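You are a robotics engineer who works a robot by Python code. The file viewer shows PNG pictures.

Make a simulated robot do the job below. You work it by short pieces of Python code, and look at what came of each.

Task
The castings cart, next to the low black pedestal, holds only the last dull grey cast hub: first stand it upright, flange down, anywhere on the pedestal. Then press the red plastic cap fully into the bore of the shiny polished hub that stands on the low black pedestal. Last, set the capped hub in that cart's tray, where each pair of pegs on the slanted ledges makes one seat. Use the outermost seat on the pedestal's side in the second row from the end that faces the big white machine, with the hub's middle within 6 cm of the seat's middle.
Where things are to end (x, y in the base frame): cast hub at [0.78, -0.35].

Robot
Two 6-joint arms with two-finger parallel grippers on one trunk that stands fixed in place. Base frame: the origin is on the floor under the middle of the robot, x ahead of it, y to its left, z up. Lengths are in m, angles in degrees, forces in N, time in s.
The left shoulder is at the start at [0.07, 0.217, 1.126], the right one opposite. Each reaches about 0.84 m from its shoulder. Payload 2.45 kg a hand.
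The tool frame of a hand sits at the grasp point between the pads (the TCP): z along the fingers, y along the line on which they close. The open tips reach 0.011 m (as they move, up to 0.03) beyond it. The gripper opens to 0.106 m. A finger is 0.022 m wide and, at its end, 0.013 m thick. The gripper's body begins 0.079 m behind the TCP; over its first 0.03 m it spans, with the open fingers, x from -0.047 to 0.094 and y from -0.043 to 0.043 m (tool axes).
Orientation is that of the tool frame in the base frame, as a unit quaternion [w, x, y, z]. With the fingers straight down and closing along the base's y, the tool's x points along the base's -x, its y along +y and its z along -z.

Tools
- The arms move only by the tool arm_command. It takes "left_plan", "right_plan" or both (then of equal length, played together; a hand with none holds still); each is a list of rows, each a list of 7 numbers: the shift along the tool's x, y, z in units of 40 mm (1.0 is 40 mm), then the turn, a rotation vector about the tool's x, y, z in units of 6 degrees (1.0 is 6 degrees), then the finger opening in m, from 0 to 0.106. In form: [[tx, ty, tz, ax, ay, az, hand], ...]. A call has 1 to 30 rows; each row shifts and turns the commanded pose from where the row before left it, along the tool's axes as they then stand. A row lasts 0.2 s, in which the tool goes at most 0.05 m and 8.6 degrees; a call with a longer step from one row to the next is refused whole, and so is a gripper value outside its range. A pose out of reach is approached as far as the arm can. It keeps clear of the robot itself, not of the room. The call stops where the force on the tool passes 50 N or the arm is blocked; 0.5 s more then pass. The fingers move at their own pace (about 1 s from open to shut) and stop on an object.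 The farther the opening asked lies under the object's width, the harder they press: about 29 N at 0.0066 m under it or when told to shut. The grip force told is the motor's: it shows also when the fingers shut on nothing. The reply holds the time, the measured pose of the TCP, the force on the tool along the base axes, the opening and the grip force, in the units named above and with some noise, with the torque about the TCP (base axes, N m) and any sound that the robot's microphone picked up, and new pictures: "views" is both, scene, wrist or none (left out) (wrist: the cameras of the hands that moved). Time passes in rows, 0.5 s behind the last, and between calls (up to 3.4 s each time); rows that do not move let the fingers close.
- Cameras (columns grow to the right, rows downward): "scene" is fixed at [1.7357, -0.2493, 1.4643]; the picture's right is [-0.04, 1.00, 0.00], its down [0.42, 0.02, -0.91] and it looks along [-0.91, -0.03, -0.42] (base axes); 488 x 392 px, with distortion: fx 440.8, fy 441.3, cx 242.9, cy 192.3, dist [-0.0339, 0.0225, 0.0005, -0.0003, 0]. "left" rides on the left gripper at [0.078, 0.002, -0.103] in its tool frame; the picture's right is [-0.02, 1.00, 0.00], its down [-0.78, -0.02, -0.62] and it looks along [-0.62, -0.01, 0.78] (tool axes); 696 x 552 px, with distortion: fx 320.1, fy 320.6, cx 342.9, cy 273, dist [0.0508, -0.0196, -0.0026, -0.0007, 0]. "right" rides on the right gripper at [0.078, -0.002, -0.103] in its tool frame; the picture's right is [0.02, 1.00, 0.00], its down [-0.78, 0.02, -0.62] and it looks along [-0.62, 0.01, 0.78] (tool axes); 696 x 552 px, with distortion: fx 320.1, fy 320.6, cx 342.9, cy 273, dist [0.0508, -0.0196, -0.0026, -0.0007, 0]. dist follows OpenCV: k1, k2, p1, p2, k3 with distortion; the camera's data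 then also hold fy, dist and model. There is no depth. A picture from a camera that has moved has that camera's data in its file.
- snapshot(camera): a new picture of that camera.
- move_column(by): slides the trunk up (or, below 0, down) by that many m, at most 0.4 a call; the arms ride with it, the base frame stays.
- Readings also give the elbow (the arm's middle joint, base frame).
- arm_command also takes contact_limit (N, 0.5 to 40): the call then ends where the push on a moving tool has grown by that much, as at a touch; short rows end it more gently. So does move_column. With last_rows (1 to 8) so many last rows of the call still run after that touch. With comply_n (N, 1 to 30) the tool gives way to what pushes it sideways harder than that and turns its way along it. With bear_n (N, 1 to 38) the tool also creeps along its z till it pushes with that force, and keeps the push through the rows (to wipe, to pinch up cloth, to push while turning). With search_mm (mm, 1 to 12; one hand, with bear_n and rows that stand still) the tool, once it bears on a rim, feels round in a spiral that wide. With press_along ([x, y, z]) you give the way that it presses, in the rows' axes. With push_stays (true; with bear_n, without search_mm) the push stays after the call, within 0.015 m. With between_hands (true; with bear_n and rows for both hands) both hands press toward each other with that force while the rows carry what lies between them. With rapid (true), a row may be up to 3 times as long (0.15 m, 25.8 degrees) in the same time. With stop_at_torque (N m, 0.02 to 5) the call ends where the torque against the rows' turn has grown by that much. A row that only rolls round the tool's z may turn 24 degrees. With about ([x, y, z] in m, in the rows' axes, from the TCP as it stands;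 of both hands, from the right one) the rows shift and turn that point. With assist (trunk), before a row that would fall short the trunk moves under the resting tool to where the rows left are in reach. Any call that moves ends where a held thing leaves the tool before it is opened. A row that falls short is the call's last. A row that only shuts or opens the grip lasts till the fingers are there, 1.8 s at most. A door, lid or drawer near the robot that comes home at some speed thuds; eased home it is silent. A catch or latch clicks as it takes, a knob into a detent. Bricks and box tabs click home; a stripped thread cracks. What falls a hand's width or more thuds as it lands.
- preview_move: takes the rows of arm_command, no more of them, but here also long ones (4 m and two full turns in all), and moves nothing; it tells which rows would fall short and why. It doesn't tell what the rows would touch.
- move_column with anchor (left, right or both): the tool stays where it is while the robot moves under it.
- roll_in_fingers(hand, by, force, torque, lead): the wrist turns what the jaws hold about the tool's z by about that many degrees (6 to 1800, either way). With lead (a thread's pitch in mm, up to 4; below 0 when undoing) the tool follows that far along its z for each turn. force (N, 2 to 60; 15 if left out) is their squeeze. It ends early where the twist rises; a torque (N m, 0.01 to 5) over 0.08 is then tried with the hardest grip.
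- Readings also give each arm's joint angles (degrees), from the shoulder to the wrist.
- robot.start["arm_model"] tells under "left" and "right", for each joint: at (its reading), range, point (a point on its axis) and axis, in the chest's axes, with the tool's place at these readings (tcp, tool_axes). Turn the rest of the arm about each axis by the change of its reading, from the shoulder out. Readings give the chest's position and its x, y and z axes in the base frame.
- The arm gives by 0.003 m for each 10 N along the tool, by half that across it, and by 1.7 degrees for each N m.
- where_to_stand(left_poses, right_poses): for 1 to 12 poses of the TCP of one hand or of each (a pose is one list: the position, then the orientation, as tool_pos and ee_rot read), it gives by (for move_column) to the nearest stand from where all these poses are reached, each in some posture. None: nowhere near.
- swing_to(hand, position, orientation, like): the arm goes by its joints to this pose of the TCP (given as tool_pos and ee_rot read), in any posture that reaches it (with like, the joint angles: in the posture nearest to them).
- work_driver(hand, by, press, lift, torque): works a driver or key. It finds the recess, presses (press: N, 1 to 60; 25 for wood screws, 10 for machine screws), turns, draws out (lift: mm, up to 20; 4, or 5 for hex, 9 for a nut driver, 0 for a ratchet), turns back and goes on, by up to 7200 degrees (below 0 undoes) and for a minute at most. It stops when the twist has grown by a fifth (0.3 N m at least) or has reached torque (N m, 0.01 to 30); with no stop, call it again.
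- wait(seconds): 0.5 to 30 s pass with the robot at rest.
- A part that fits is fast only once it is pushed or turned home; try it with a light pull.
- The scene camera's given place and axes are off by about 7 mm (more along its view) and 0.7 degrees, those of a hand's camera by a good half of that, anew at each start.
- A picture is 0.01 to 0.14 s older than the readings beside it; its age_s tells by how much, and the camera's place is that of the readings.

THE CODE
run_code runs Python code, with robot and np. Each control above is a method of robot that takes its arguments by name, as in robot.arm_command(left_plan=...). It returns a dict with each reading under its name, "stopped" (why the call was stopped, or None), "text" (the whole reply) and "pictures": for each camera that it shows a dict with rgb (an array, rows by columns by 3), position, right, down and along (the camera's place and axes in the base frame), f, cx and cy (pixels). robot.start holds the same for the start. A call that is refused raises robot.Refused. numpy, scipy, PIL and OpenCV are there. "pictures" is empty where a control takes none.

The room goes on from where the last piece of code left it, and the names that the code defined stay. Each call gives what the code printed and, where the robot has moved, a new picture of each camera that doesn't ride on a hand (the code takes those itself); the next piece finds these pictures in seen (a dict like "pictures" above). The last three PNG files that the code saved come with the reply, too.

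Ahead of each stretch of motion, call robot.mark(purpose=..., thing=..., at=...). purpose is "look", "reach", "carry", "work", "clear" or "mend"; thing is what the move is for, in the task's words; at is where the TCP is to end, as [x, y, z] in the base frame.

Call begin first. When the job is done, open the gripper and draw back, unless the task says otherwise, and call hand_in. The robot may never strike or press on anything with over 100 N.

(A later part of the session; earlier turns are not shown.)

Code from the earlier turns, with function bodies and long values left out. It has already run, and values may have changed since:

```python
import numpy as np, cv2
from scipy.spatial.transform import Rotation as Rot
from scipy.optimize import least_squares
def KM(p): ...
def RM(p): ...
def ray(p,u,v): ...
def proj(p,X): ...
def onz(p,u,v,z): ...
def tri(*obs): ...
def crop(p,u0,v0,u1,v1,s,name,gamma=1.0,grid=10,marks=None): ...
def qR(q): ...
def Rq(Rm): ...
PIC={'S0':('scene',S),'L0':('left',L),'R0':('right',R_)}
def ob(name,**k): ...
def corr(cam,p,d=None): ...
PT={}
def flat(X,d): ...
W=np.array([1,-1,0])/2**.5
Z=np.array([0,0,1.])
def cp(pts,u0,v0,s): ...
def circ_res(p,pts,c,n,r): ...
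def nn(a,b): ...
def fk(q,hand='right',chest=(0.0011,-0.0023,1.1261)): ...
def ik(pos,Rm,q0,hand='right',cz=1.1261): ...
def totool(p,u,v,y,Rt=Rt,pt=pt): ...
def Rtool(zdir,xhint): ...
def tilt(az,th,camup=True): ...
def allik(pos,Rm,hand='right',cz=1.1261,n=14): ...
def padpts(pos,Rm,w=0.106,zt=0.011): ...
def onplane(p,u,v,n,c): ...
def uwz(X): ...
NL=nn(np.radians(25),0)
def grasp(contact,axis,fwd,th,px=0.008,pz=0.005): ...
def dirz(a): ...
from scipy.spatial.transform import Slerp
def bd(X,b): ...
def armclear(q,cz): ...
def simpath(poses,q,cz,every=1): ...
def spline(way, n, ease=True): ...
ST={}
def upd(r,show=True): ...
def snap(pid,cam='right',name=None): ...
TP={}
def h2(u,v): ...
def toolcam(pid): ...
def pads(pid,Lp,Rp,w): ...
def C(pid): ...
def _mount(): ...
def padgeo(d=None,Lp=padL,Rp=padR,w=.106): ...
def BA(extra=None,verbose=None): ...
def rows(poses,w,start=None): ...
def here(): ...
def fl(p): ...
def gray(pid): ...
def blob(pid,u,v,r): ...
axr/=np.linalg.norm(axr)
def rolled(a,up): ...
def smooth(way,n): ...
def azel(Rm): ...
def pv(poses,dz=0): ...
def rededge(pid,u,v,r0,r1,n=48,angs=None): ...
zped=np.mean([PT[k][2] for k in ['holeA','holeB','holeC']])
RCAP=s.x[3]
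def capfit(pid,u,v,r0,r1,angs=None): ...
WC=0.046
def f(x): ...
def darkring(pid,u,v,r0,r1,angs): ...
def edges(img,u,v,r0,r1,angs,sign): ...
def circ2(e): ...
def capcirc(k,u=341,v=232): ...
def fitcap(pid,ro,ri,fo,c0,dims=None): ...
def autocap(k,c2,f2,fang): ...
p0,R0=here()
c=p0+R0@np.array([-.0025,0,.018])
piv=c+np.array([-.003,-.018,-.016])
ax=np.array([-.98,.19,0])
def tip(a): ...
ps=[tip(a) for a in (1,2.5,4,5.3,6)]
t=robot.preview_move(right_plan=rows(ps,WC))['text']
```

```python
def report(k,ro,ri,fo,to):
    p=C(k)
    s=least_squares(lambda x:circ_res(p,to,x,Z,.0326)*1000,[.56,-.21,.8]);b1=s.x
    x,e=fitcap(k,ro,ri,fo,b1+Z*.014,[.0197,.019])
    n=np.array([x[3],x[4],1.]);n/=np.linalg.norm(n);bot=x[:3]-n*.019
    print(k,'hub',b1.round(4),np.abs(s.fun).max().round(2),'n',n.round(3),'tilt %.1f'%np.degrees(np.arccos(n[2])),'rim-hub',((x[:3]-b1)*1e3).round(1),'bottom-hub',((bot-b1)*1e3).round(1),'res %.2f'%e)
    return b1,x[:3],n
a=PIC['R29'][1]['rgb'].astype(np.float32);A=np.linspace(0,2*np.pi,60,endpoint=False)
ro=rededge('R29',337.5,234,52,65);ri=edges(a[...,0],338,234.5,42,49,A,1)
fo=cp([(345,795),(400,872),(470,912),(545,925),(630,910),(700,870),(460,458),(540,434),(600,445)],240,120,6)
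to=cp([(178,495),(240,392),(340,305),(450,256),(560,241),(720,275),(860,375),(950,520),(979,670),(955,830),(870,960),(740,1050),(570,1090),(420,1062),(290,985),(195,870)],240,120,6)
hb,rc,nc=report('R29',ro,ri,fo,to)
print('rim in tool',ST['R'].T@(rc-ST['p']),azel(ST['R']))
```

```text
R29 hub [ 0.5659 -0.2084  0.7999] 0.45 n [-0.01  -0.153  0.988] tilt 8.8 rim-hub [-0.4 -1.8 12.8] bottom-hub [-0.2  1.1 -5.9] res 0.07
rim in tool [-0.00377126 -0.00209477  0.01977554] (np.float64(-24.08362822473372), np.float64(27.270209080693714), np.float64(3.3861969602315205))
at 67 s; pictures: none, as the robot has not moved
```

```python
B4=PT['cast']-NL*.073;pitch=(PT['c3']-PT['c6'])@W/3;B5=B4-W*pitch;print('seat',B5.round(4),uwz(B5),pitch)
HB=np.array([.5645,-.2086,zped])
def tipgrasp(base,axis,fwd,th,h=.042):
    # lower tip edge of the pads at height h on the boss
    xt=0.002 if th==0 else max(-.008,0.002-th/25*.01)
    return grasp(base+axis*h,axis,fwd,th,px=xt,pz=.023)
for th in [0,12,27]:
  for az in [-45,-60]:
    for cz in [1.30,1.38,1.45]:
        pS,RS=tipgrasp(B5,NL,dirz(az),th)
        E5=B5+.0567*(W*.9063+Z*.4226);Rr=Rot.from_rotvec(axr*np.radians(25)).as_matrix()
        pU,RU=E5+Rr@(pS-E5)+Z*.03,Rr@RS
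        q1,e1=ik(pU,RU,[20,45,0,80,10,-80,-140],cz=cz);q2,e2=ik(pS,RS,q1,cz=cz);q3,e3=ik(pS+NL*.06,RS,q2,cz=cz)
        print(th,az,cz,'up',q1.round(0),round(e1),armclear(q1,cz)[0],'| seat',q2.round(0),round(e2),armclear(q2,cz)[0],'| off',q3.round(0),round(e3))
for th in [0,12,27]:
  for cz in [1.30,1.38]:
    pG,RG=tipgrasp(HB,Z,dirz(-24),th);q,e=ik(pG,RG,[20,-5,0,70,-10,-75,-155],cz=cz);print('pick',th,cz,q.round(0),round(e))
```

```text
seat [ 0.4502 -0.6025  0.9191] [-0.108  0.744  0.919] 0.1647231648389937
0 -45 1.3 up [  23.   64.    0.   72.   58. -104. -151.] 0 0.139 | seat [ -21.   90.    0.   96.   65.  -60. -118.] 22 0.098 | off [ -12.   90.    0.  100.   66.  -76. -118.] 43
0 -45 1.38 up [  18.   58.    0.   67.   54.  -96. -154.] 0 0.174 | seat [ -24.   76.    0.   93.   52.  -53. -119.] 0 0.101 | off [ -27.   90.    0.  100.   60.  -58. -110.] 26
0 -45 1.45 up [  19.   51.    0.   59.   47.  -89. -159.] 0 0.174 | seat [ -12.   55.    0.   83.   38.  -56. -133.] 0 0.101 | off [ -32.   81.    0.   98.   49.  -47. -110.] 0
0 -60 1.3 up [  23.   63.    0.   72.   58. -104. -135.] 0 0.138 | seat [ -21.   90.    0.   96.   65.  -60. -101.] 22 0.098 | off [ -12.   90.    0.  100.   66.  -76. -101.] 43
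0 -60 1.38 up [  19.   58.    0.   67.   54.  -96. -138.] 0 0.174 | seat [ -23.   76.    0.   93.   51.  -53. -103.] 0 0.101 | off [-27.  90.   0. 100.  60. -58. -94.] 26
0 -60 1.45 up [  19.   51.    0.   59.   47.  -89. -142.] 0 0.174 | seat [ -12.   55.    0.   83.   37.  -56. -116.] 0 0.101 | off [-32.  81.   0.  98.  49. -48. -94.] 0
12 -45 1.3 up [  -8.   90.    0.   86.   82.  -73. -137.] 1 0.171 | seat [-27.  90.   0. 103.  42. -59. -97.] 33 0.078 | off [ -18.   90.    0.  109.   47.  -76. -100.] 55
12 -45 1.38 up [  -1.   70.    0.   82.   63.  -77. -141.] 0 0.171 | seat [-37.  85.   0. 100.  30. -43. -90.] 0 0.087 | off [-33.  90.   0. 107.  35. -59. -88.] 32
12 -45 1.45 up [   3.   58.    0.   75.   52.  -75. -147.] 0 0.171 | seat [ -19.   54.    0.   89.   20.  -47. -117.] 0 0.087 | off [-43.  88.   0. 103.  24. -43. -80.] 0
12 -60 1.3 up [   4.   77.    0.   86.   67.  -87. -122.] 0 0.171 | seat [-27.  90.   0. 104.  42. -62. -81.] 25 0.08 | off [-18.  90.   0. 110.  47. -78. -84.] 46
12 -60 1.38 up [   4.   65.    0.   82.   55.  -83. -126.] 0 0.171 | seat [-27.  74.   0.  99.  29. -53. -87.] 0 0.088 | off [-33.  90.   0. 108.  36. -61. -73.] 25
12 -60 1.45 up [   6.   55.    0.   74.   46.  -79. -130.] 0 0.171 | seat [ -16.   51.    0.   88.   17.  -52. -102.] 0 0.088 | off [-32.  74.   0. 103.  25. -53. -80.] 0
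27 -45 1.3 up [ -11.   90.    0.   94.   67.  -69. -124.] 27 0.161 | seat [-38.  90.   0. 110.  10. -62. -70.] 31 0.046 | off [-30.  90.   0. 118.  17. -78. -76.] 55
27 -45 1.38 up [ -25.   90.    0.   94.   62.  -52. -117.] 10 0.159 | seat [-36.  72.   0. 103.  -1. -49. -80.] 0 0.064 | off [-44.  90.   0. 113.   4. -63. -62.] 25
27 -45 1.45 up [ -15.   67.    0.   88.   45.  -56. -127.] 0 0.161 | seat [-23.  48.   0.  90. -10. -41. -98.] 0 0.064 | off [-38.  68.   0. 105.  -6. -50. -79.] 0
27 -60 1.3 up [ -11.   90.    0.   97.   62.  -73. -105.] 12 0.16 | seat [-35.  90.   0. 111.  16. -66. -60.] 15 0.057 | off [-28.  90.   0. 118.  21. -82. -64.] 39
27 -60 1.38 up [ -13.   76.    0.   95.   49.  -69. -106.] 0 0.161 | seat [-26.  60.   0. 102.   0. -59. -80.] 0 0.065 | off [-41.  90.   0. 113.  11. -67. -53.] 11
27 -60 1.45 up [  -6.   58.    0.   87.   34.  -69. -115.] 0 0.161 | seat [-18.  43.   0.  90. -12. -51. -89.] 0 0.065 | off [-29.  57.   0. 105.  -4. -60. -78.] 0
pick 0 1.3 [  29.   -1.    0.   58.   -1.  -87. -155.] 0
pick 0 1.38 [  38.   -1.    0.   28.   -1.  -67. -155.] 0
pick 12 1.3 [  20.   -4.    0.   71.   -9.  -80. -154.] 0
pick 12 1.38 [  24.   -3.    0.   50.   -9.  -64. -152.] 0
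pick 27 1.3 [  10.   -8.    0.   81.  -20.  -66. -152.] 0
pick 27 1.38 [  13.   -6.    0.   62.  -21.  -52. -146.] 0
at 67 s; pictures: none, as the robot has not moved
```

```python
HUB=np.array([.5645,-.2093,.8003])
Rv=tilt(-22,0);WP=.034
TIP=np.array([.0015,0,.0275])
pv_=HUB+Z*.027-Rv@TIP
p0,R0=here()
Rm_=Slerp([0,1],Rot.from_matrix([R0,Rv]))
way=[here(),(p0+Z*.02,Rm_(.12).as_matrix()),(pv_+Z*.006+np.array([-.004,0,0]),Rm_(.6).as_matrix()),(pv_,Rv)]
ps=spline(way,9)
for p_,R_2 in ps: print((p_+R_2@np.array([-.011,0,.029])-HUB).round(4))
plan=rows(ps,[.062]*4+[.05,WP,WP,WP,WP])
t=robot.preview_move(right_plan=plan)['text'];print(t);assert t.startswith('every')
robot.mark(purpose='reach',thing='red plastic cap',at=fl(pv_-Z*.012))
upd(robot.arm_command(right_plan=plan));print(ST['p']-pv_,azel(ST['R']))
snap('R30');crop(C('R30'),220,130,470,380,5,'a.png',0.8,10)
snap('S30','scene');crop(C('S30'),240,195,305,265,16,'b.png',0.8,10)
```

```text
[-0.0026 -0.0026  0.0108]
[-0.004  -0.0019  0.0219]
[-0.006  -0.0008  0.026 ]
[-0.0082  0.0004  0.0286]
[-0.0102  0.0016  0.0298]
[-0.0116  0.0026  0.0298]
[-0.0119  0.0036  0.0285]
[-0.0117  0.0043  0.0266]
[-0.0116  0.0047  0.0255]
every row is in reach
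time_s: 69.2
right_tool_pos: [0.5632, -0.2074, 0.8568]
right_ee_rot: [-0.002, 0.981, -0.192, 0.001]
right_force: [-0.7, -0.7, 0.1]
right_moment: [0.02, 0.0, 0.03]
right_width: 0.0337
right_grasp_force: 0.1
right_joint angles: [28.2, -0.9, 0.0, 70.6, -0.6, -98.6, -157.7]
right_elbow: [0.2358, -0.2121, 1.0533]
right joints allow a turn about the tool's z of: [330.0, -10.0]
trunk travel left (down, up): [-0.775, 0.165]
chest position: [0.0026, 0.0015, 1.3016]
[9.07757819e-05 1.33809011e-03 2.00000000e-03] (np.float64(52.36107767157794), np.float64(0.25633343670263053), np.float64(-0.2470211891229083))
at 69 s; pictures: scene, a.png, b.png
```

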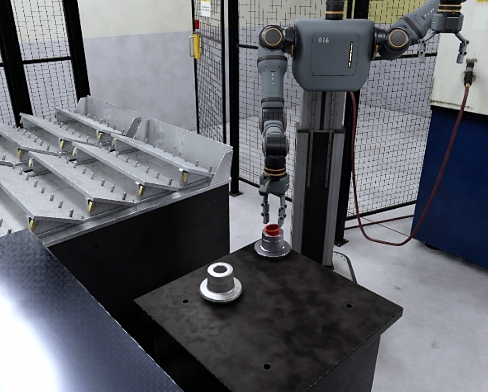

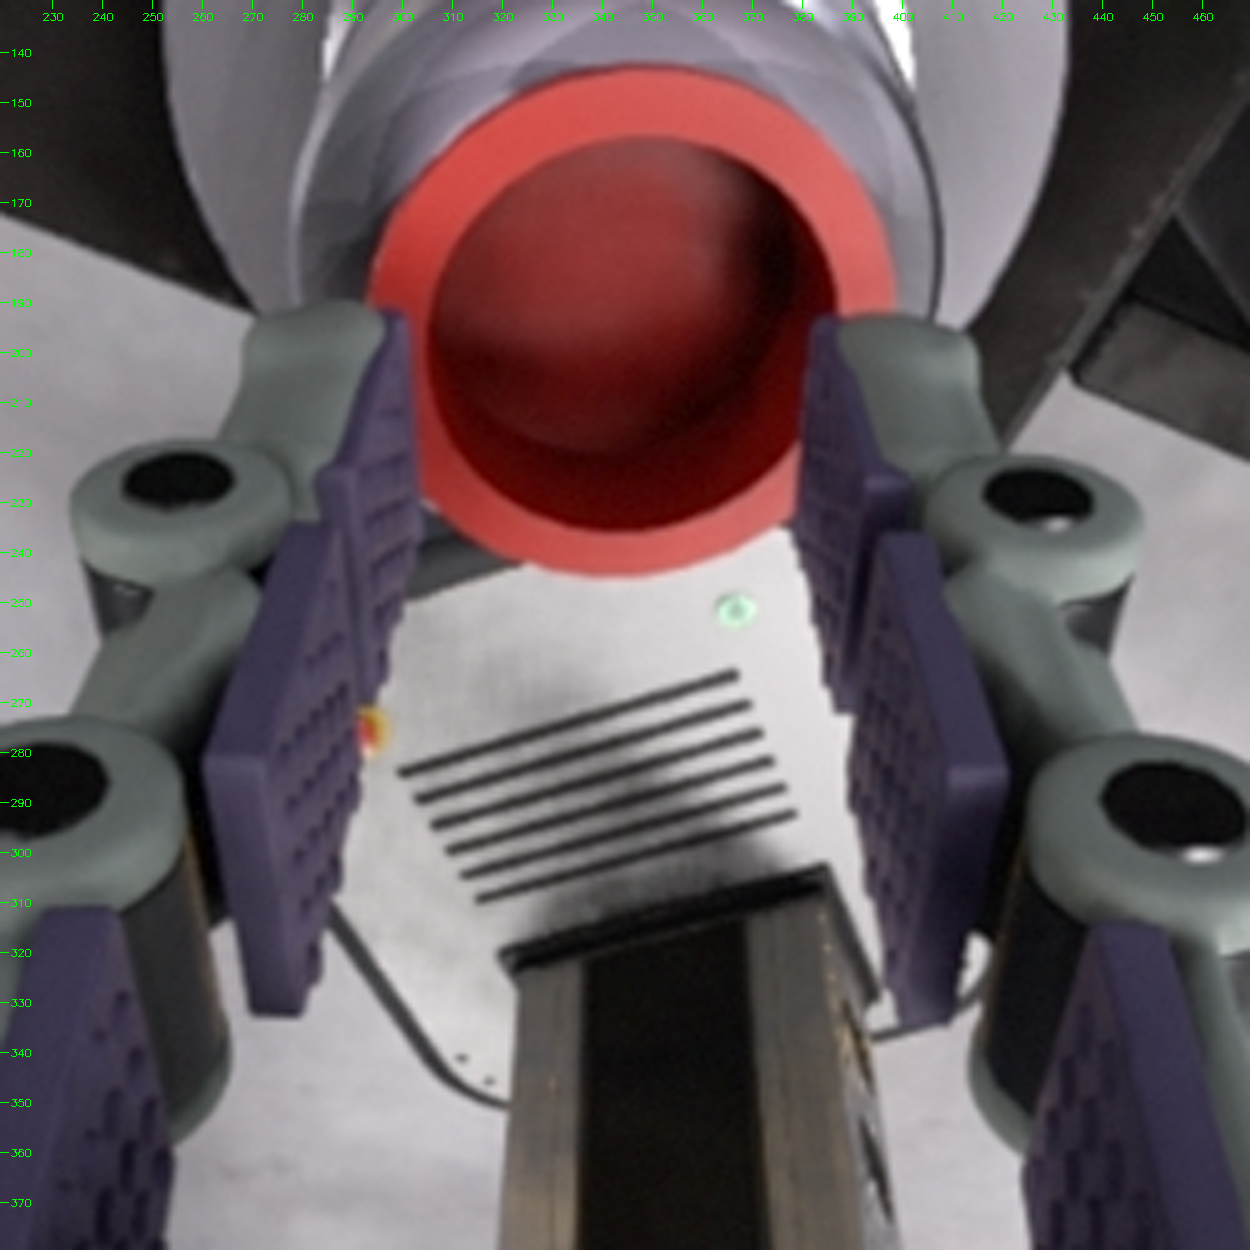

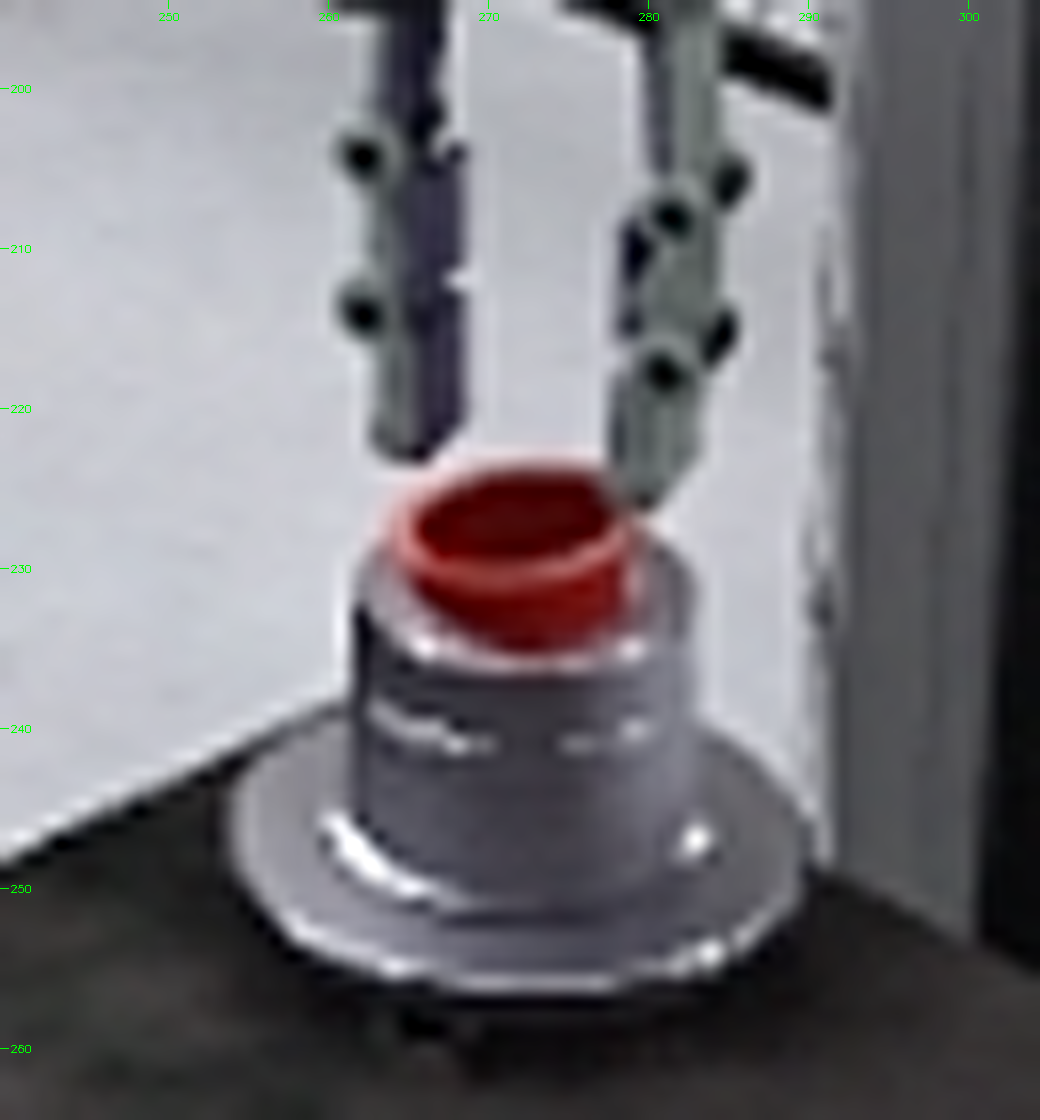

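```python
ro=cp([(370,295),(420,180),(520,95),(645,63),(770,100),(860,190),(895,300),(780,528),(700,562),(615,576),(510,555),(425,500)],220,130,5)
s=least_squares(lambda x:circ_res(C('R30'),ro,x,nc,RCAP)*1000,HUB+Z*.013);rim_t=ST['R'].T@(s.x-ST['p']);print('rim in tool',rim_t.round(4),np.abs(s.fun).max())
corr_=ST['R']@np.array([np.clip(rim_t[0]-.0015,-.003,.003),0.0005,0])
p0,R0=here()
ps=[(p0+corr_*min(1,i/2)-Z*b,R0) for i,b in enumerate(np.arange(.004,.0321,.004),1)]
robot.mark(purpose='work',thing='red plastic cap',at=fl(p0-Z*.027))
upd(robot.arm_command(right_plan=rows(ps,WP),contact_limit=12));print(ST['r']['stopped'],ST['p']-p0)
snap('R31');crop(C('R31'),220,120,470,330,5,'a.png',0.8,10)
snap('S31','scene');crop(C('S31'),240,195,305,265,16,'b.png',0.8,10)
```

```text
rim in tool [0.0026 0.0032 0.0439] 0.5408679869410189
time_s: 71.5
right_tool_pos: [0.5664, -0.2101, 0.8327]
right_ee_rot: [-0.002, 0.981, -0.192, 0.001]
right_force: [1.2, -1.3, 0.8]
right_moment: [-0.02, -0.03, -0.01]
right_width: 0.0341
right_grasp_force: 0.2
right_joint angles: [28.8, -0.7, 0.0, 65.9, -0.4, -94.4, -157.7]
right_elbow: [0.2389, -0.2146, 1.0556]
right joints allow a turn about the tool's z of: [330.0, -10.0]
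trunk travel left (down, up): [-0.775, 0.165]
chest position: [0.0024, 0.0015, 1.3014]
heard: snap
stopped in row 8 (right hand): the force on the tool changed by as much as was asked; the commanded pose now lies on the row's line, as far along as the tool got
stopped in row 8 (right hand): the force on the tool changed by as much as was asked; the commanded pose now lies on the row's line, as far along as the tool got [ 0.0032 -0.0027 -0.0241]
at 71 s; pictures: scene, a.png, b.png
```

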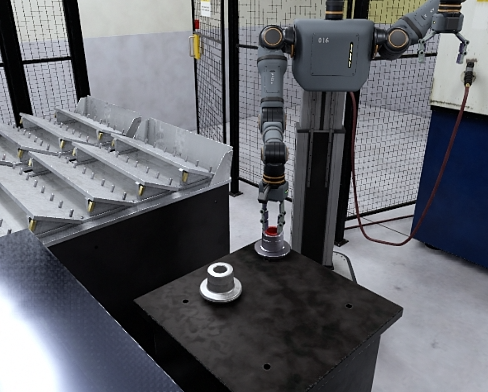

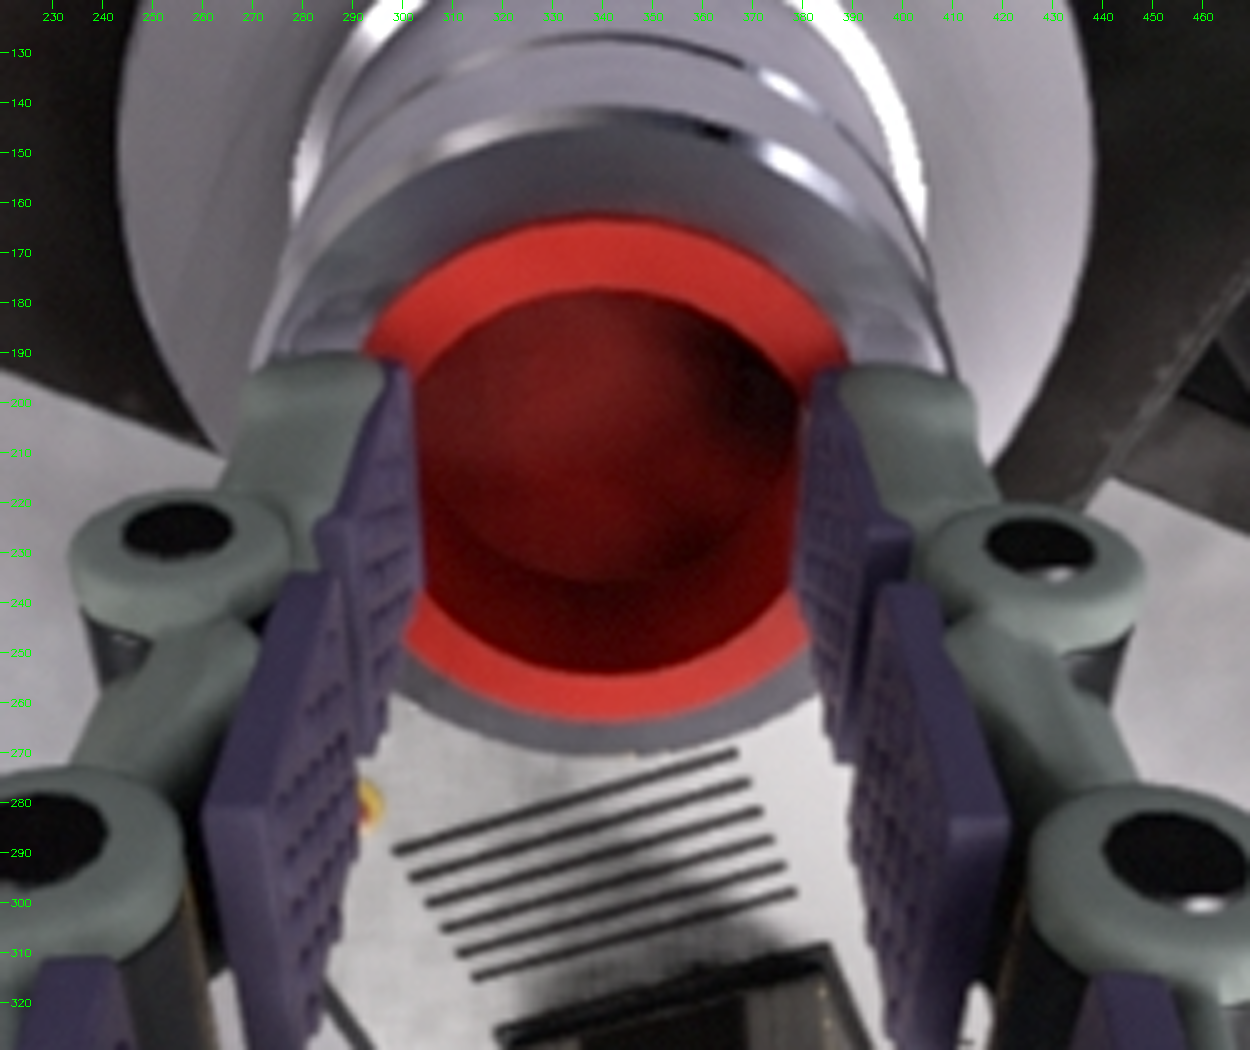

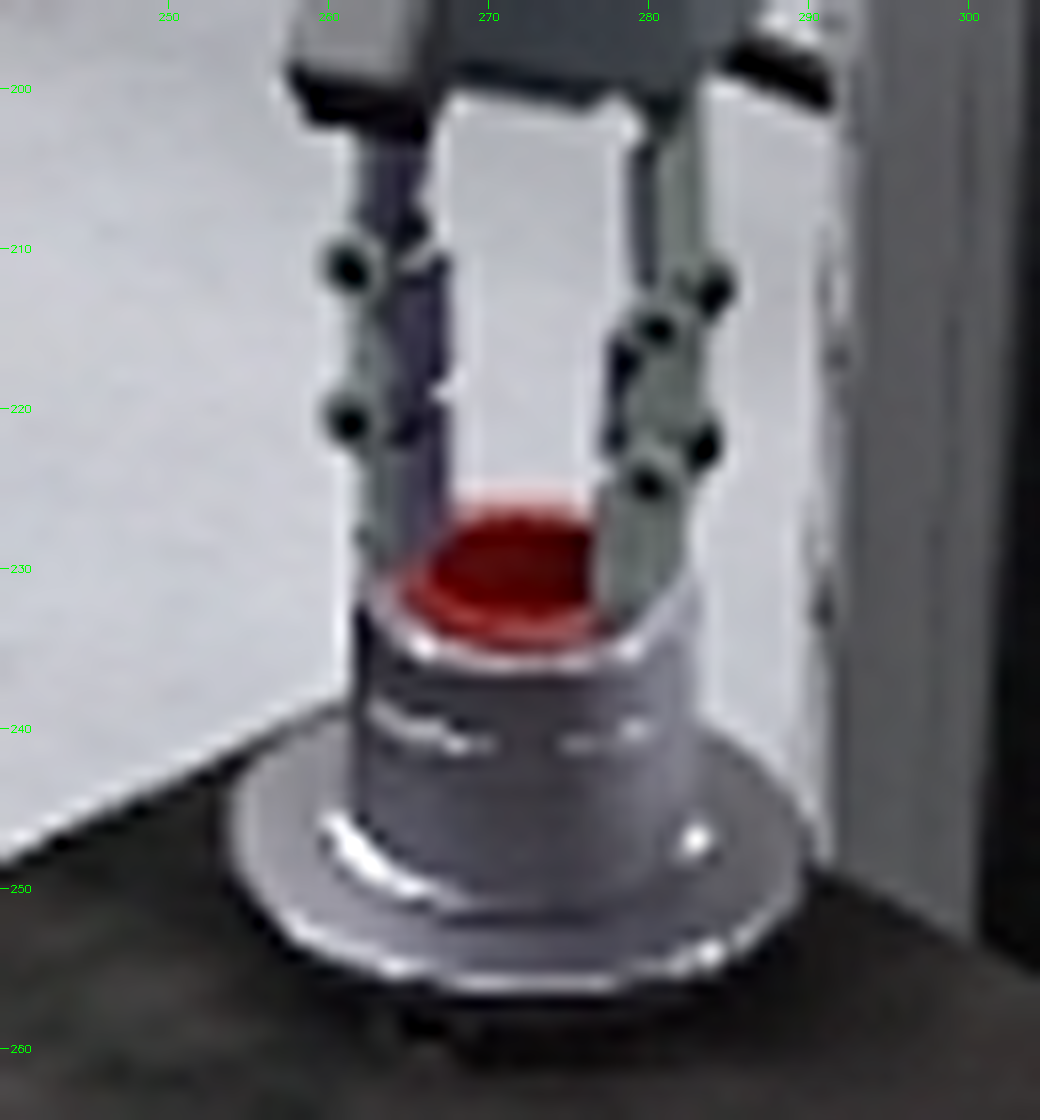

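```python
p=C('R31')
ri=cp([(415,385),(470,330),(540,295),(605,286),(680,298),(750,340),(800,400),(425,590),(480,640),(550,669),(610,676),(680,666),(750,632),(793,590)],220,120,5)
ro=cp([(402,635),(460,680),(530,712),(605,723),(680,713),(750,685),(808,635)],220,120,5)
to=cp([(392,688),(450,722),(530,749),(605,757),(690,748),(760,725),(820,688)],220,120,5)
ti=cp([(275,365),(320,275),(400,195),(500,145),(605,131),(720,150),(820,205),(890,280),(935,365)],220,120,5) # inner edge of the top chamfer
def f(x):
    c=x[:3];n=np.array([x[4],x[5],1.]);n/=np.linalg.norm(n)
    return np.r_[circ_res(p,to,c,Z,.0322),circ_res(p,ti,c,Z,x[6]),circ_res(p,ri,c+Z*x[3],n,.0197),circ_res(p,ro,c+Z*x[3],n,RCAP)]*1000
s=least_squares(f,list(HUB)+[.002,0,0,.031]);print(s.x.round(4),np.abs(s.fun).max())
s=least_squares(lambda x:f(np.r_[x[:4],0,0,x[4]]),list(HUB)+[.002,.031]);print(s.x.round(4),np.abs(s.fun).max(), ST['R'].T@(s.x[:3]-ST['p']))
```

```text
[ 0.5641 -0.2089  0.7988  0.0028  0.0204  0.004   0.0313] 0.7281852247084317
[ 0.5645 -0.209   0.7993  0.0031  0.031 ] 0.7187112942197635 [-0.00221776 -0.00011008  0.03339408]
at 71 s; pictures: none, as the robot has not moved
```

```python
p0,R0=here()
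ps=[(p0-Z*b,R0) for b in np.arange(.003,.0181,.003)]
upd(robot.arm_command(right_plan=rows(ps,WP),contact_limit=28));print(ST['r']['stopped'],ST['p']-p0)
snap('R32');crop(C('R32'),220,120,470,330,5,'a.png',0.8,10)
a=gray('R31');b=gray('R32')
for nm,(u0,v0,u1,v1) in {'cap front':(320,160,362,182),'hub front':(300,122,385,150),'cap back':(318,248,364,266)}.items():
    A=cv2.resize(a[v0:v1,u0:u1],None,fx=4,fy=4);Bm=cv2.resize(b[v0-8:v1+8,u0-8:u1+8],None,fx=4,fy=4)
    m=cv2.matchTemplate(Bm,A,cv2.TM_CCOEFF_NORMED);print(nm,np.array(np.unravel_index(m.argmax(),m.shape))[::-1]/4-8,m.max())
```

```text
time_s: 73.3
right_tool_pos: [0.5666, -0.2105, 0.8333]
right_ee_rot: [0.0, 0.982, -0.19, 0.003]
right_force: [-0.4, 2.1, 5.9]
right_moment: [0.02, 0.1, 0.01]
right_width: 0.0344
right_grasp_force: 2.2
right_joint angles: [29.0, -0.7, 0.0, 65.4, -0.5, -94.0, -157.8]
right_elbow: [0.2361, -0.2126, 1.0557]
right joints allow a turn about the tool's z of: [330.0, -10.0]
trunk travel left (down, up): [-0.775, 0.165]
chest position: [0.0003, 0.0018, 1.3013]
stopped in row 6 (right hand): the force on the tool changed by as much as was asked; the commanded pose now lies on the row's line, as far along as the tool got
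stopped in row 6 (right hand): the force on the tool changed by as much as was asked; the commanded pose now lies on the row's line, as far along as the tool got [ 0.0002 -0.0004  0.0006]
cap front [0.75 1.75] 0.9930503
hub front [0.75 2.  ] 0.98971105
cap back [0.75 1.5 ] 0.99719
at 73 s; pictures: scene, a.png
```

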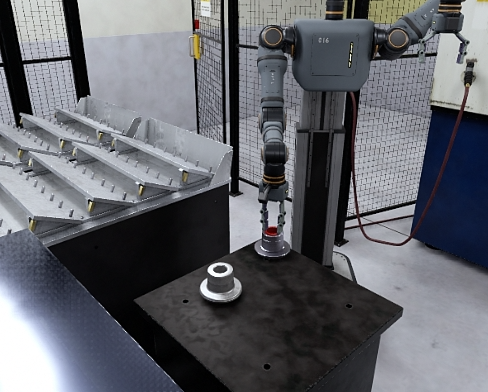

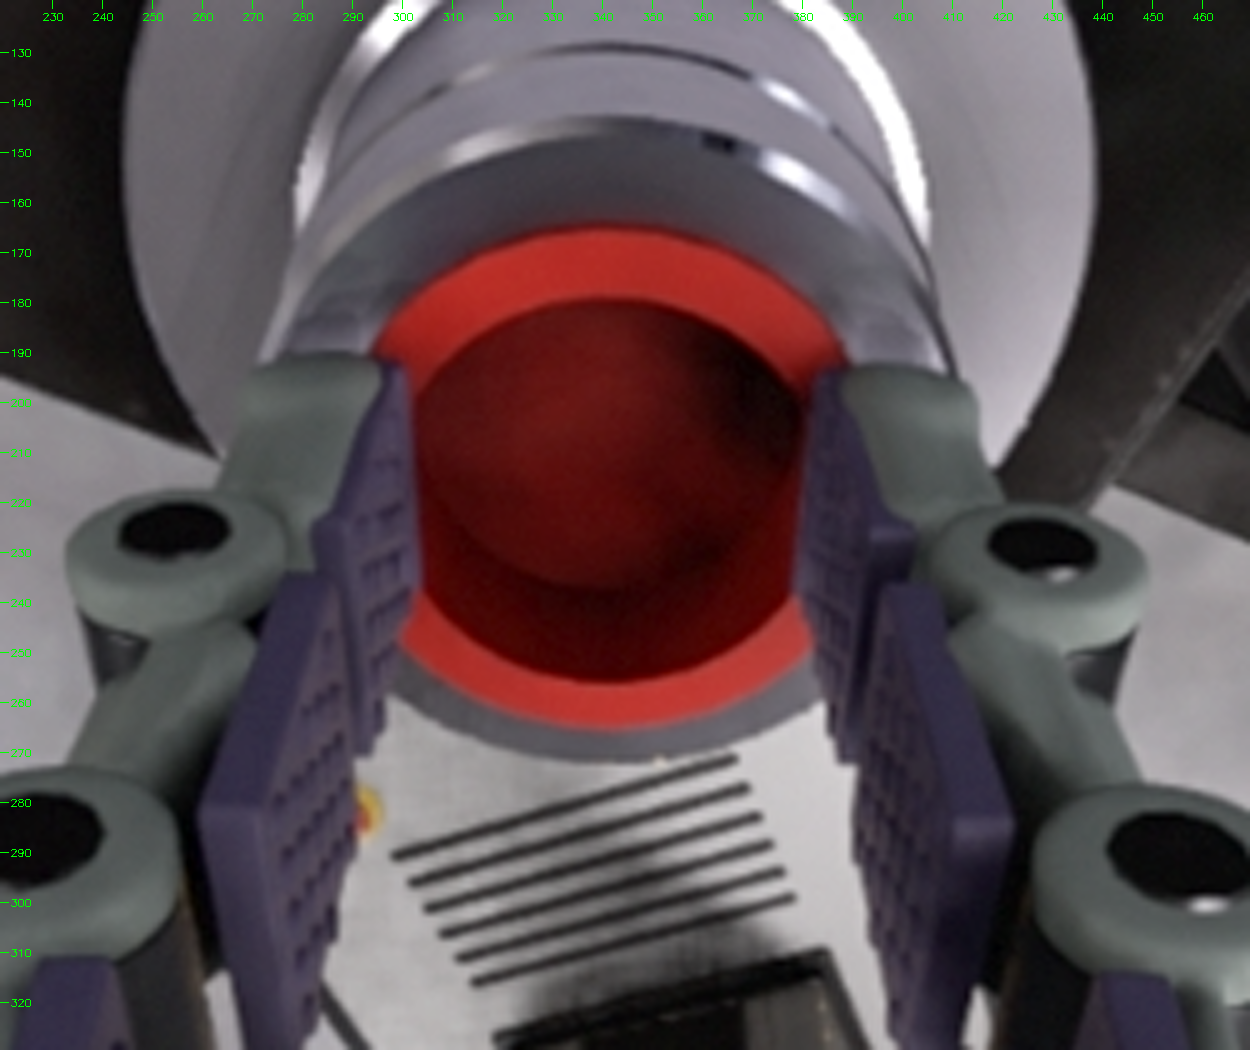

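```python
HB=np.array([.5645,-.209,zped])
p0,R0=here()
pG=np.array([0,0,0.])+HB+Z*.042-Rv@np.array([.001,0,.0255])
up=(p0+Z*.008,R0)
plan=rows([(p0+Z*.005,R0),up],[WP,.06])+[[0,0,0,0,0,0,.088]]+rows(spline([up,(pG,Rv)],5),.088,start=up)
robot.mark(purpose='reach',thing='capped polished hub',at=fl(pG))
upd(robot.arm_command(right_plan=plan));print(ST['p']-pG)
snap('R33',name='a.png')
```

```text
time_s: 75.7
right_tool_pos: [0.5646, -0.2098, 0.7954]
right_ee_rot: [0.0, 0.982, -0.19, 0.002]
right_force: [0.0, 0.5, -0.4]
right_moment: [0.0, -0.04, 0.01]
right_width: 0.0881
right_grasp_force: 0.0
right_joint angles: [29.2, -0.9, 0.0, 58.5, -0.8, -87.3, -157.6]
right_elbow: [0.2426, -0.2105, 1.055]
right joints allow a turn about the tool's z of: [330.0, -10.0]
trunk travel left (down, up): [-0.775, 0.165]
chest position: [0.0026, 0.0014, 1.3019]
[ 0.00102718 -0.00117461 -0.0025242 ]
at 76 s; pictures: scene, a.png
```

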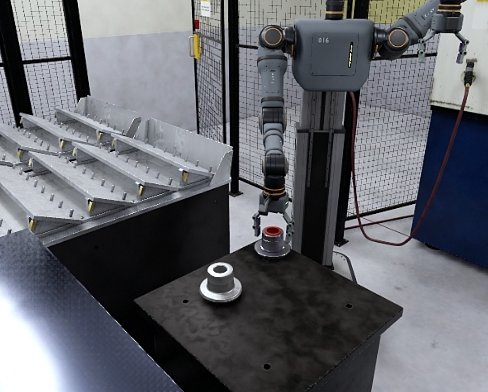

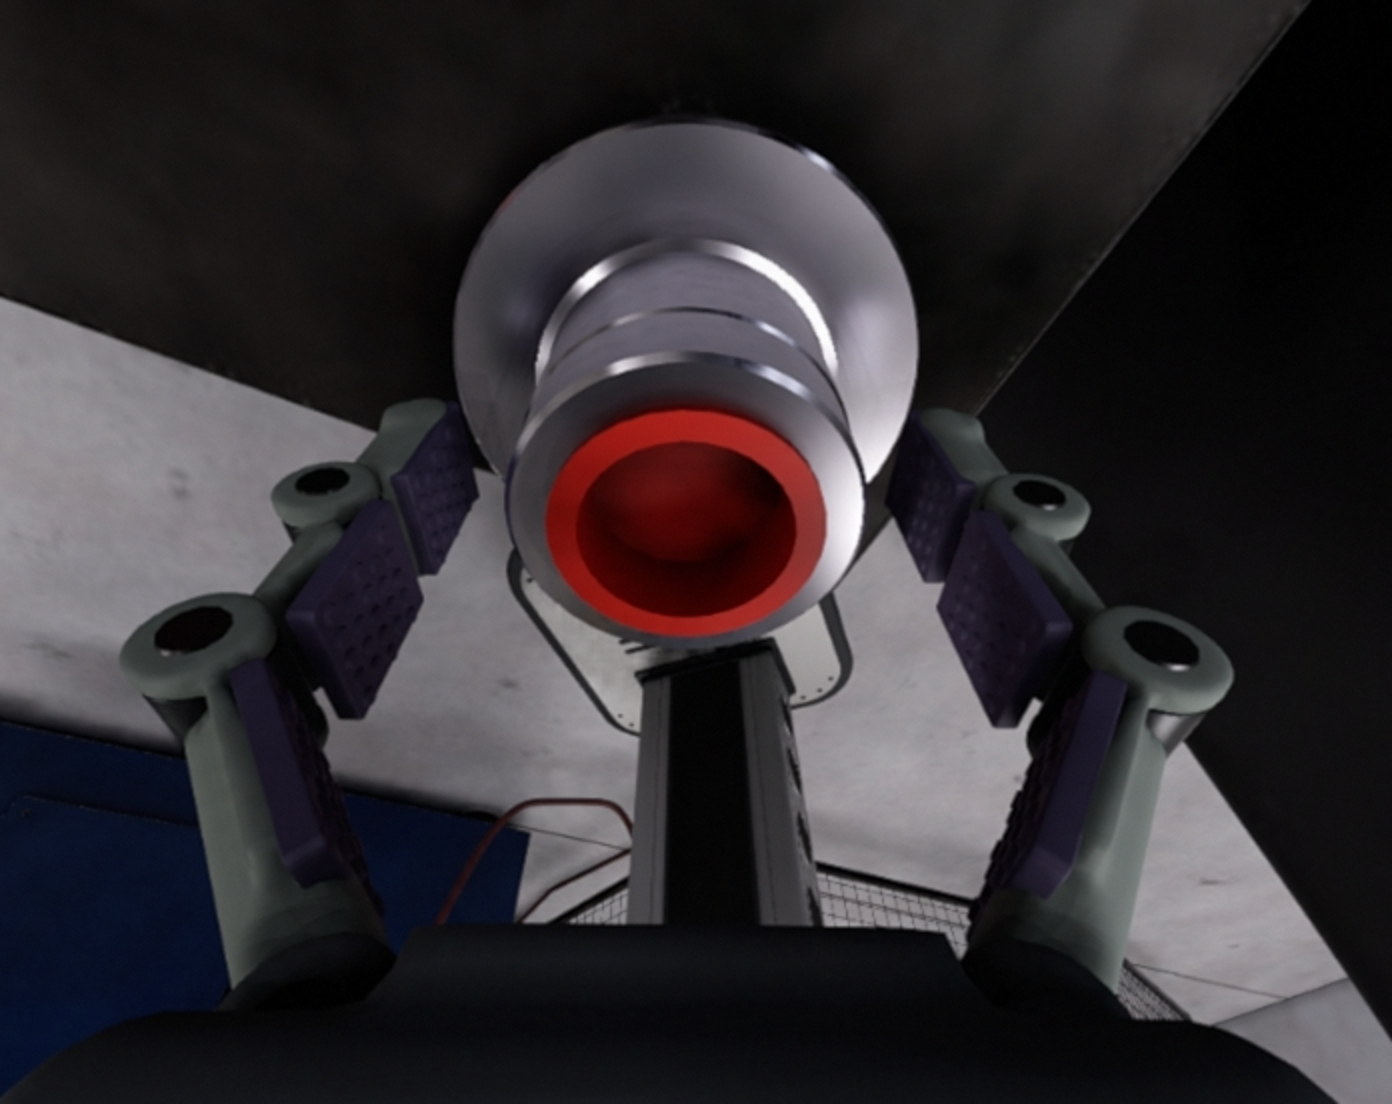

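```python
upd(robot.arm_command(right_plan=[[0,0,0,0,0,0,0.0]]))
snap('R34');GRIP0=here();p0,R0=here()
def rimtool(k,u,v):
    e=rededge(k,u,v,50,78,angs=np.r_[np.linspace(.5,2.64,20),np.linspace(3.64,5.78,20)])
    p=C(k);pt_,Rt_=TP[k]
    s=least_squares(lambda x:circ_res(p,e,x,-Rt_[:,2],RCAP)*1000,pt_,loss='soft_l1',f_scale=.2);print(k,'rim in tool',(Rt_.T@(s.x-pt_)).round(4),np.abs(s.fun).mean().round(2),e.mean(0).round(1));return Rt_.T@(s.x-pt_)
rimtool('R34',343,261)
pS,RS=tipgrasp(B5,NL,dirz(-50),0)
robot.mark(purpose='carry',thing='capped polished hub',at=fl(pS))
ps=[(p0+Z*u,R0) for u in (.002,.005,.008,.012,.016,.02,.024,.027,.028)]
upd(robot.arm_command(right_plan=rows(ps,0.0)))
snap('R35',name='a.png');rimtool('R35',343,261)
```

```text
time_s: 77.3
right_tool_pos: [0.5656, -0.2087, 0.7953]
right_ee_rot: [-0.001, 0.982, -0.189, 0.001]
right_force: [0.2, -4.8, 0.4]
right_mean force: [-0.16, -1.25, 0.07]
right_moment: [-0.01, -0.04, -0.01]
right_width: 0.067
right_grasp_force: 29.0
right_joint angles: [29.3, -0.8, 0.0, 58.3, -0.5, -87.3, -157.8]
right_elbow: [0.2394, -0.2129, 1.0566]
right joints allow a turn about the tool's z of: [330.0, -10.0]
trunk travel left (down, up): [-0.775, 0.165]
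chest position: [0.0025, 0.001, 1.3019]
R34 rim in tool [-0.0015  0.0008 -0.0081] 0.06 [342.3 262.2]
time_s: 80.0
right_tool_pos: [0.5664, -0.2084, 0.822]
right_ee_rot: [-0.001, 0.982, -0.19, 0.0]
right_force: [0.0, 0.1, -17.8]
right_moment: [-0.02, -0.04, -0.03]
right_width: 0.067
right_grasp_force: 28.3
right_joint angles: [28.4, -0.9, 0.0, 64.7, -0.7, -92.7, -157.7]
right_elbow: [0.237, -0.2102, 1.0542]
right joints allow a turn about the tool's z of: [330.0, -10.0]
trunk travel left (down, up): [-0.775, 0.165]
chest position: [0.0052, 0.0001, 1.3021]
R35 rim in tool [-0.0017  0.     -0.0076] 0.06 [342.3 262.4]
at 80 s; pictures: scene, a.png
```

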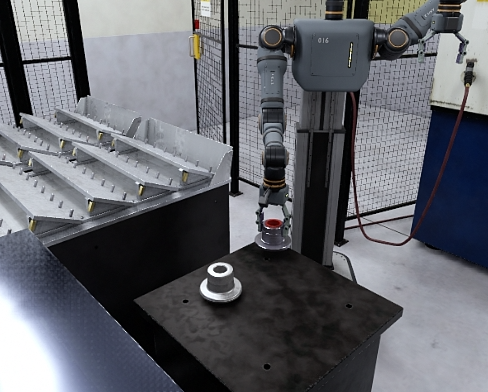

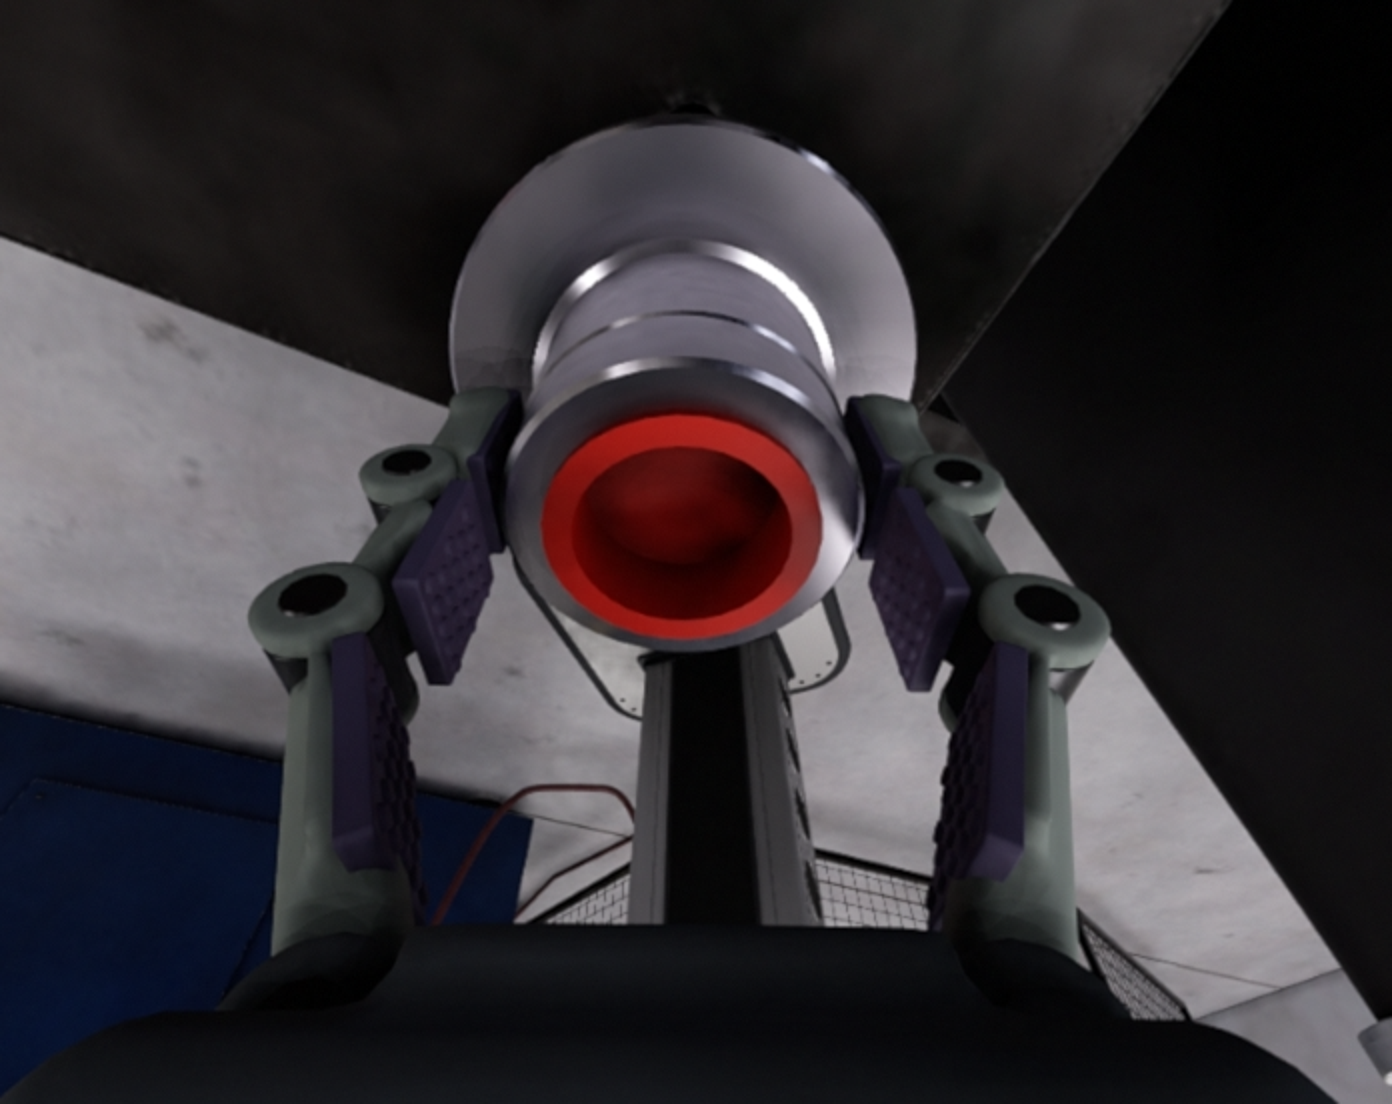

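```python
BT=np.array([-.0015,0,.065])
SL=W*.9063+Z*.4226
def pose_for(base,axis,az):
    f=dirz(az);f=f-axis*(f@axis);Rm=Rtool(-axis,f);return base-Rm@BT,Rm
B5s=B5+SL*.0008
pS,RS=pose_for(B5s,NL,-48)
E5=B5s+.0567*SL
def rol5(a,up=0,sl=0):
    Rr=Rot.from_rotvec(axr*np.radians(a)).as_matrix();return (E5+Rr@(pS-E5)+Z*up+SL*sl,Rr@RS)
hov=rol5(25,.022,.003)
CZ2=1.452;p1=ST['p']+Z*(CZ2-ST['cz'])
Rs=Slerp([0,1],Rot.from_matrix([ST['R'],hov[1]]))
way=[(p1,ST['R']),(p1*.6+hov[0]*.4+Z*.042,Rs(.4).as_matrix()),hov]
ps=smooth(way,18)
print([uwz(p_+R_2@BT).tolist() for p_,R_2 in ps[::2]])
allp=ps+[rol5(a,0,.003) for a in (25,15,8,0)]+[(pS+NL*.045,RS)]
simpath(allp,ST['q'],CZ2,3)
t=robot.preview_move(right_plan=rows([(p_-Z*(CZ2-ST['cz']),R_2) for p_,R_2 in allp],0.0))['text'];print(t)
if t.startswith('every'):
    upd(robot.move_column(by=CZ2-ST['cz']),False);print(ST['p'],ST['cz'],ST['r']['right_force'])
    snap('R36');rimtool('R36',343,261)
    way[0]=here();ps=smooth(way,18)
    upd(robot.arm_command(right_plan=rows(ps,0.0)));print(ST['p']-hov[0])
    snap('R37',name='a.png');rimtool('R37',343,261)
    snap('S37','scene');crop(C('S37'),100,110,210,205,12,'b.png',1,10)
```

```text
[[0.25, 0.548, 0.909], [0.23, 0.559, 0.922], [0.192, 0.58, 0.946], [0.139, 0.608, 0.969], [0.078, 0.641, 0.973], [0.016, 0.675, 0.972], [-0.04, 0.706, 0.971], [-0.082, 0.729, 0.969], [-0.105, 0.741, 0.967]]
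0 [ 0.566 -0.211  0.974] [  30.   -1.    0.   62.   -0.  -92. -158.] 0.0 (np.float64(0.192), 'elbow-wall')
3 [ 0.554 -0.252  0.998] [  27.    5.    0.   71.    4.  -98. -157.] 0.0 (np.float64(0.176), 'elbow-wall')
6 [ 0.53  -0.332  1.034] [  24.   17.    0.   79.   16. -103. -153.] 0.0 (np.float64(0.165), 'elbow-wall')
9 [ 0.5   -0.433  1.038] [  20.   33.    0.   78.   31.  -99. -150.] 0.0 (np.float64(0.18), 'elbow-wall')
12 [ 0.472 -0.528  1.036] [  18.   44.    0.   68.   42.  -93. -152.] 0.0 (np.float64(0.172), 'wrist-ledges')
15 [ 0.454 -0.59   1.033] [  21.   49.    0.   58.   45.  -88. -156.] 0.0 (np.float64(0.169), 'wrist-ledges')
18 [ 0.45  -0.602  1.01 ] [  23.   47.    0.   50.   42.  -85. -160.] 0.0 (np.float64(0.146), 'wrist-ledges')
21 [ 0.434 -0.587  0.98 ] [ -10.   54.    0.   82.   38.  -56. -131.] 0.0 (np.float64(0.104), 'wrist-ledges')
22 [ 0.419 -0.571  1.02 ] [ -23.   69.    0.   93.   45.  -54. -117.] 0.0 (np.float64(0.144), 'wrist-ledges')
every row is in reach
[ 0.5651 -0.2076  0.9703] 1.4492 [0.1, 0.7, -17.9]
R36 rim in tool [-0.0015  0.0008 -0.0088] 0.05 [342.3 262.5]
time_s: 87.0
right_tool_pos: [0.4499, -0.6035, 1.0326]
right_ee_rot: [0.0, 0.913, -0.408, -0.001]
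right_force: [-0.7, -0.4, -17.8]
right_moment: [-0.06, -0.04, -0.01]
right_width: 0.067
right_grasp_force: 28.7
right_joint angles: [20.1, 50.8, 0.0, 57.5, 46.7, -88.1, -156.4]
right_elbow: [0.1601, -0.449, 1.2834]
right joints allow a turn about the tool's z of: [330.0, -10.0]
trunk travel left (down, up): [-0.925, 0.015]
chest position: [0.0053, -0.0043, 1.4506]
[ 3.79786457e-05 -1.22640599e-03  9.23254931e-04]
R37 rim in tool [-0.0004 -0.0002 -0.0067] 0.08 [342.3 262.4]
at 87 s; pictures: scene, a.png, b.png
```

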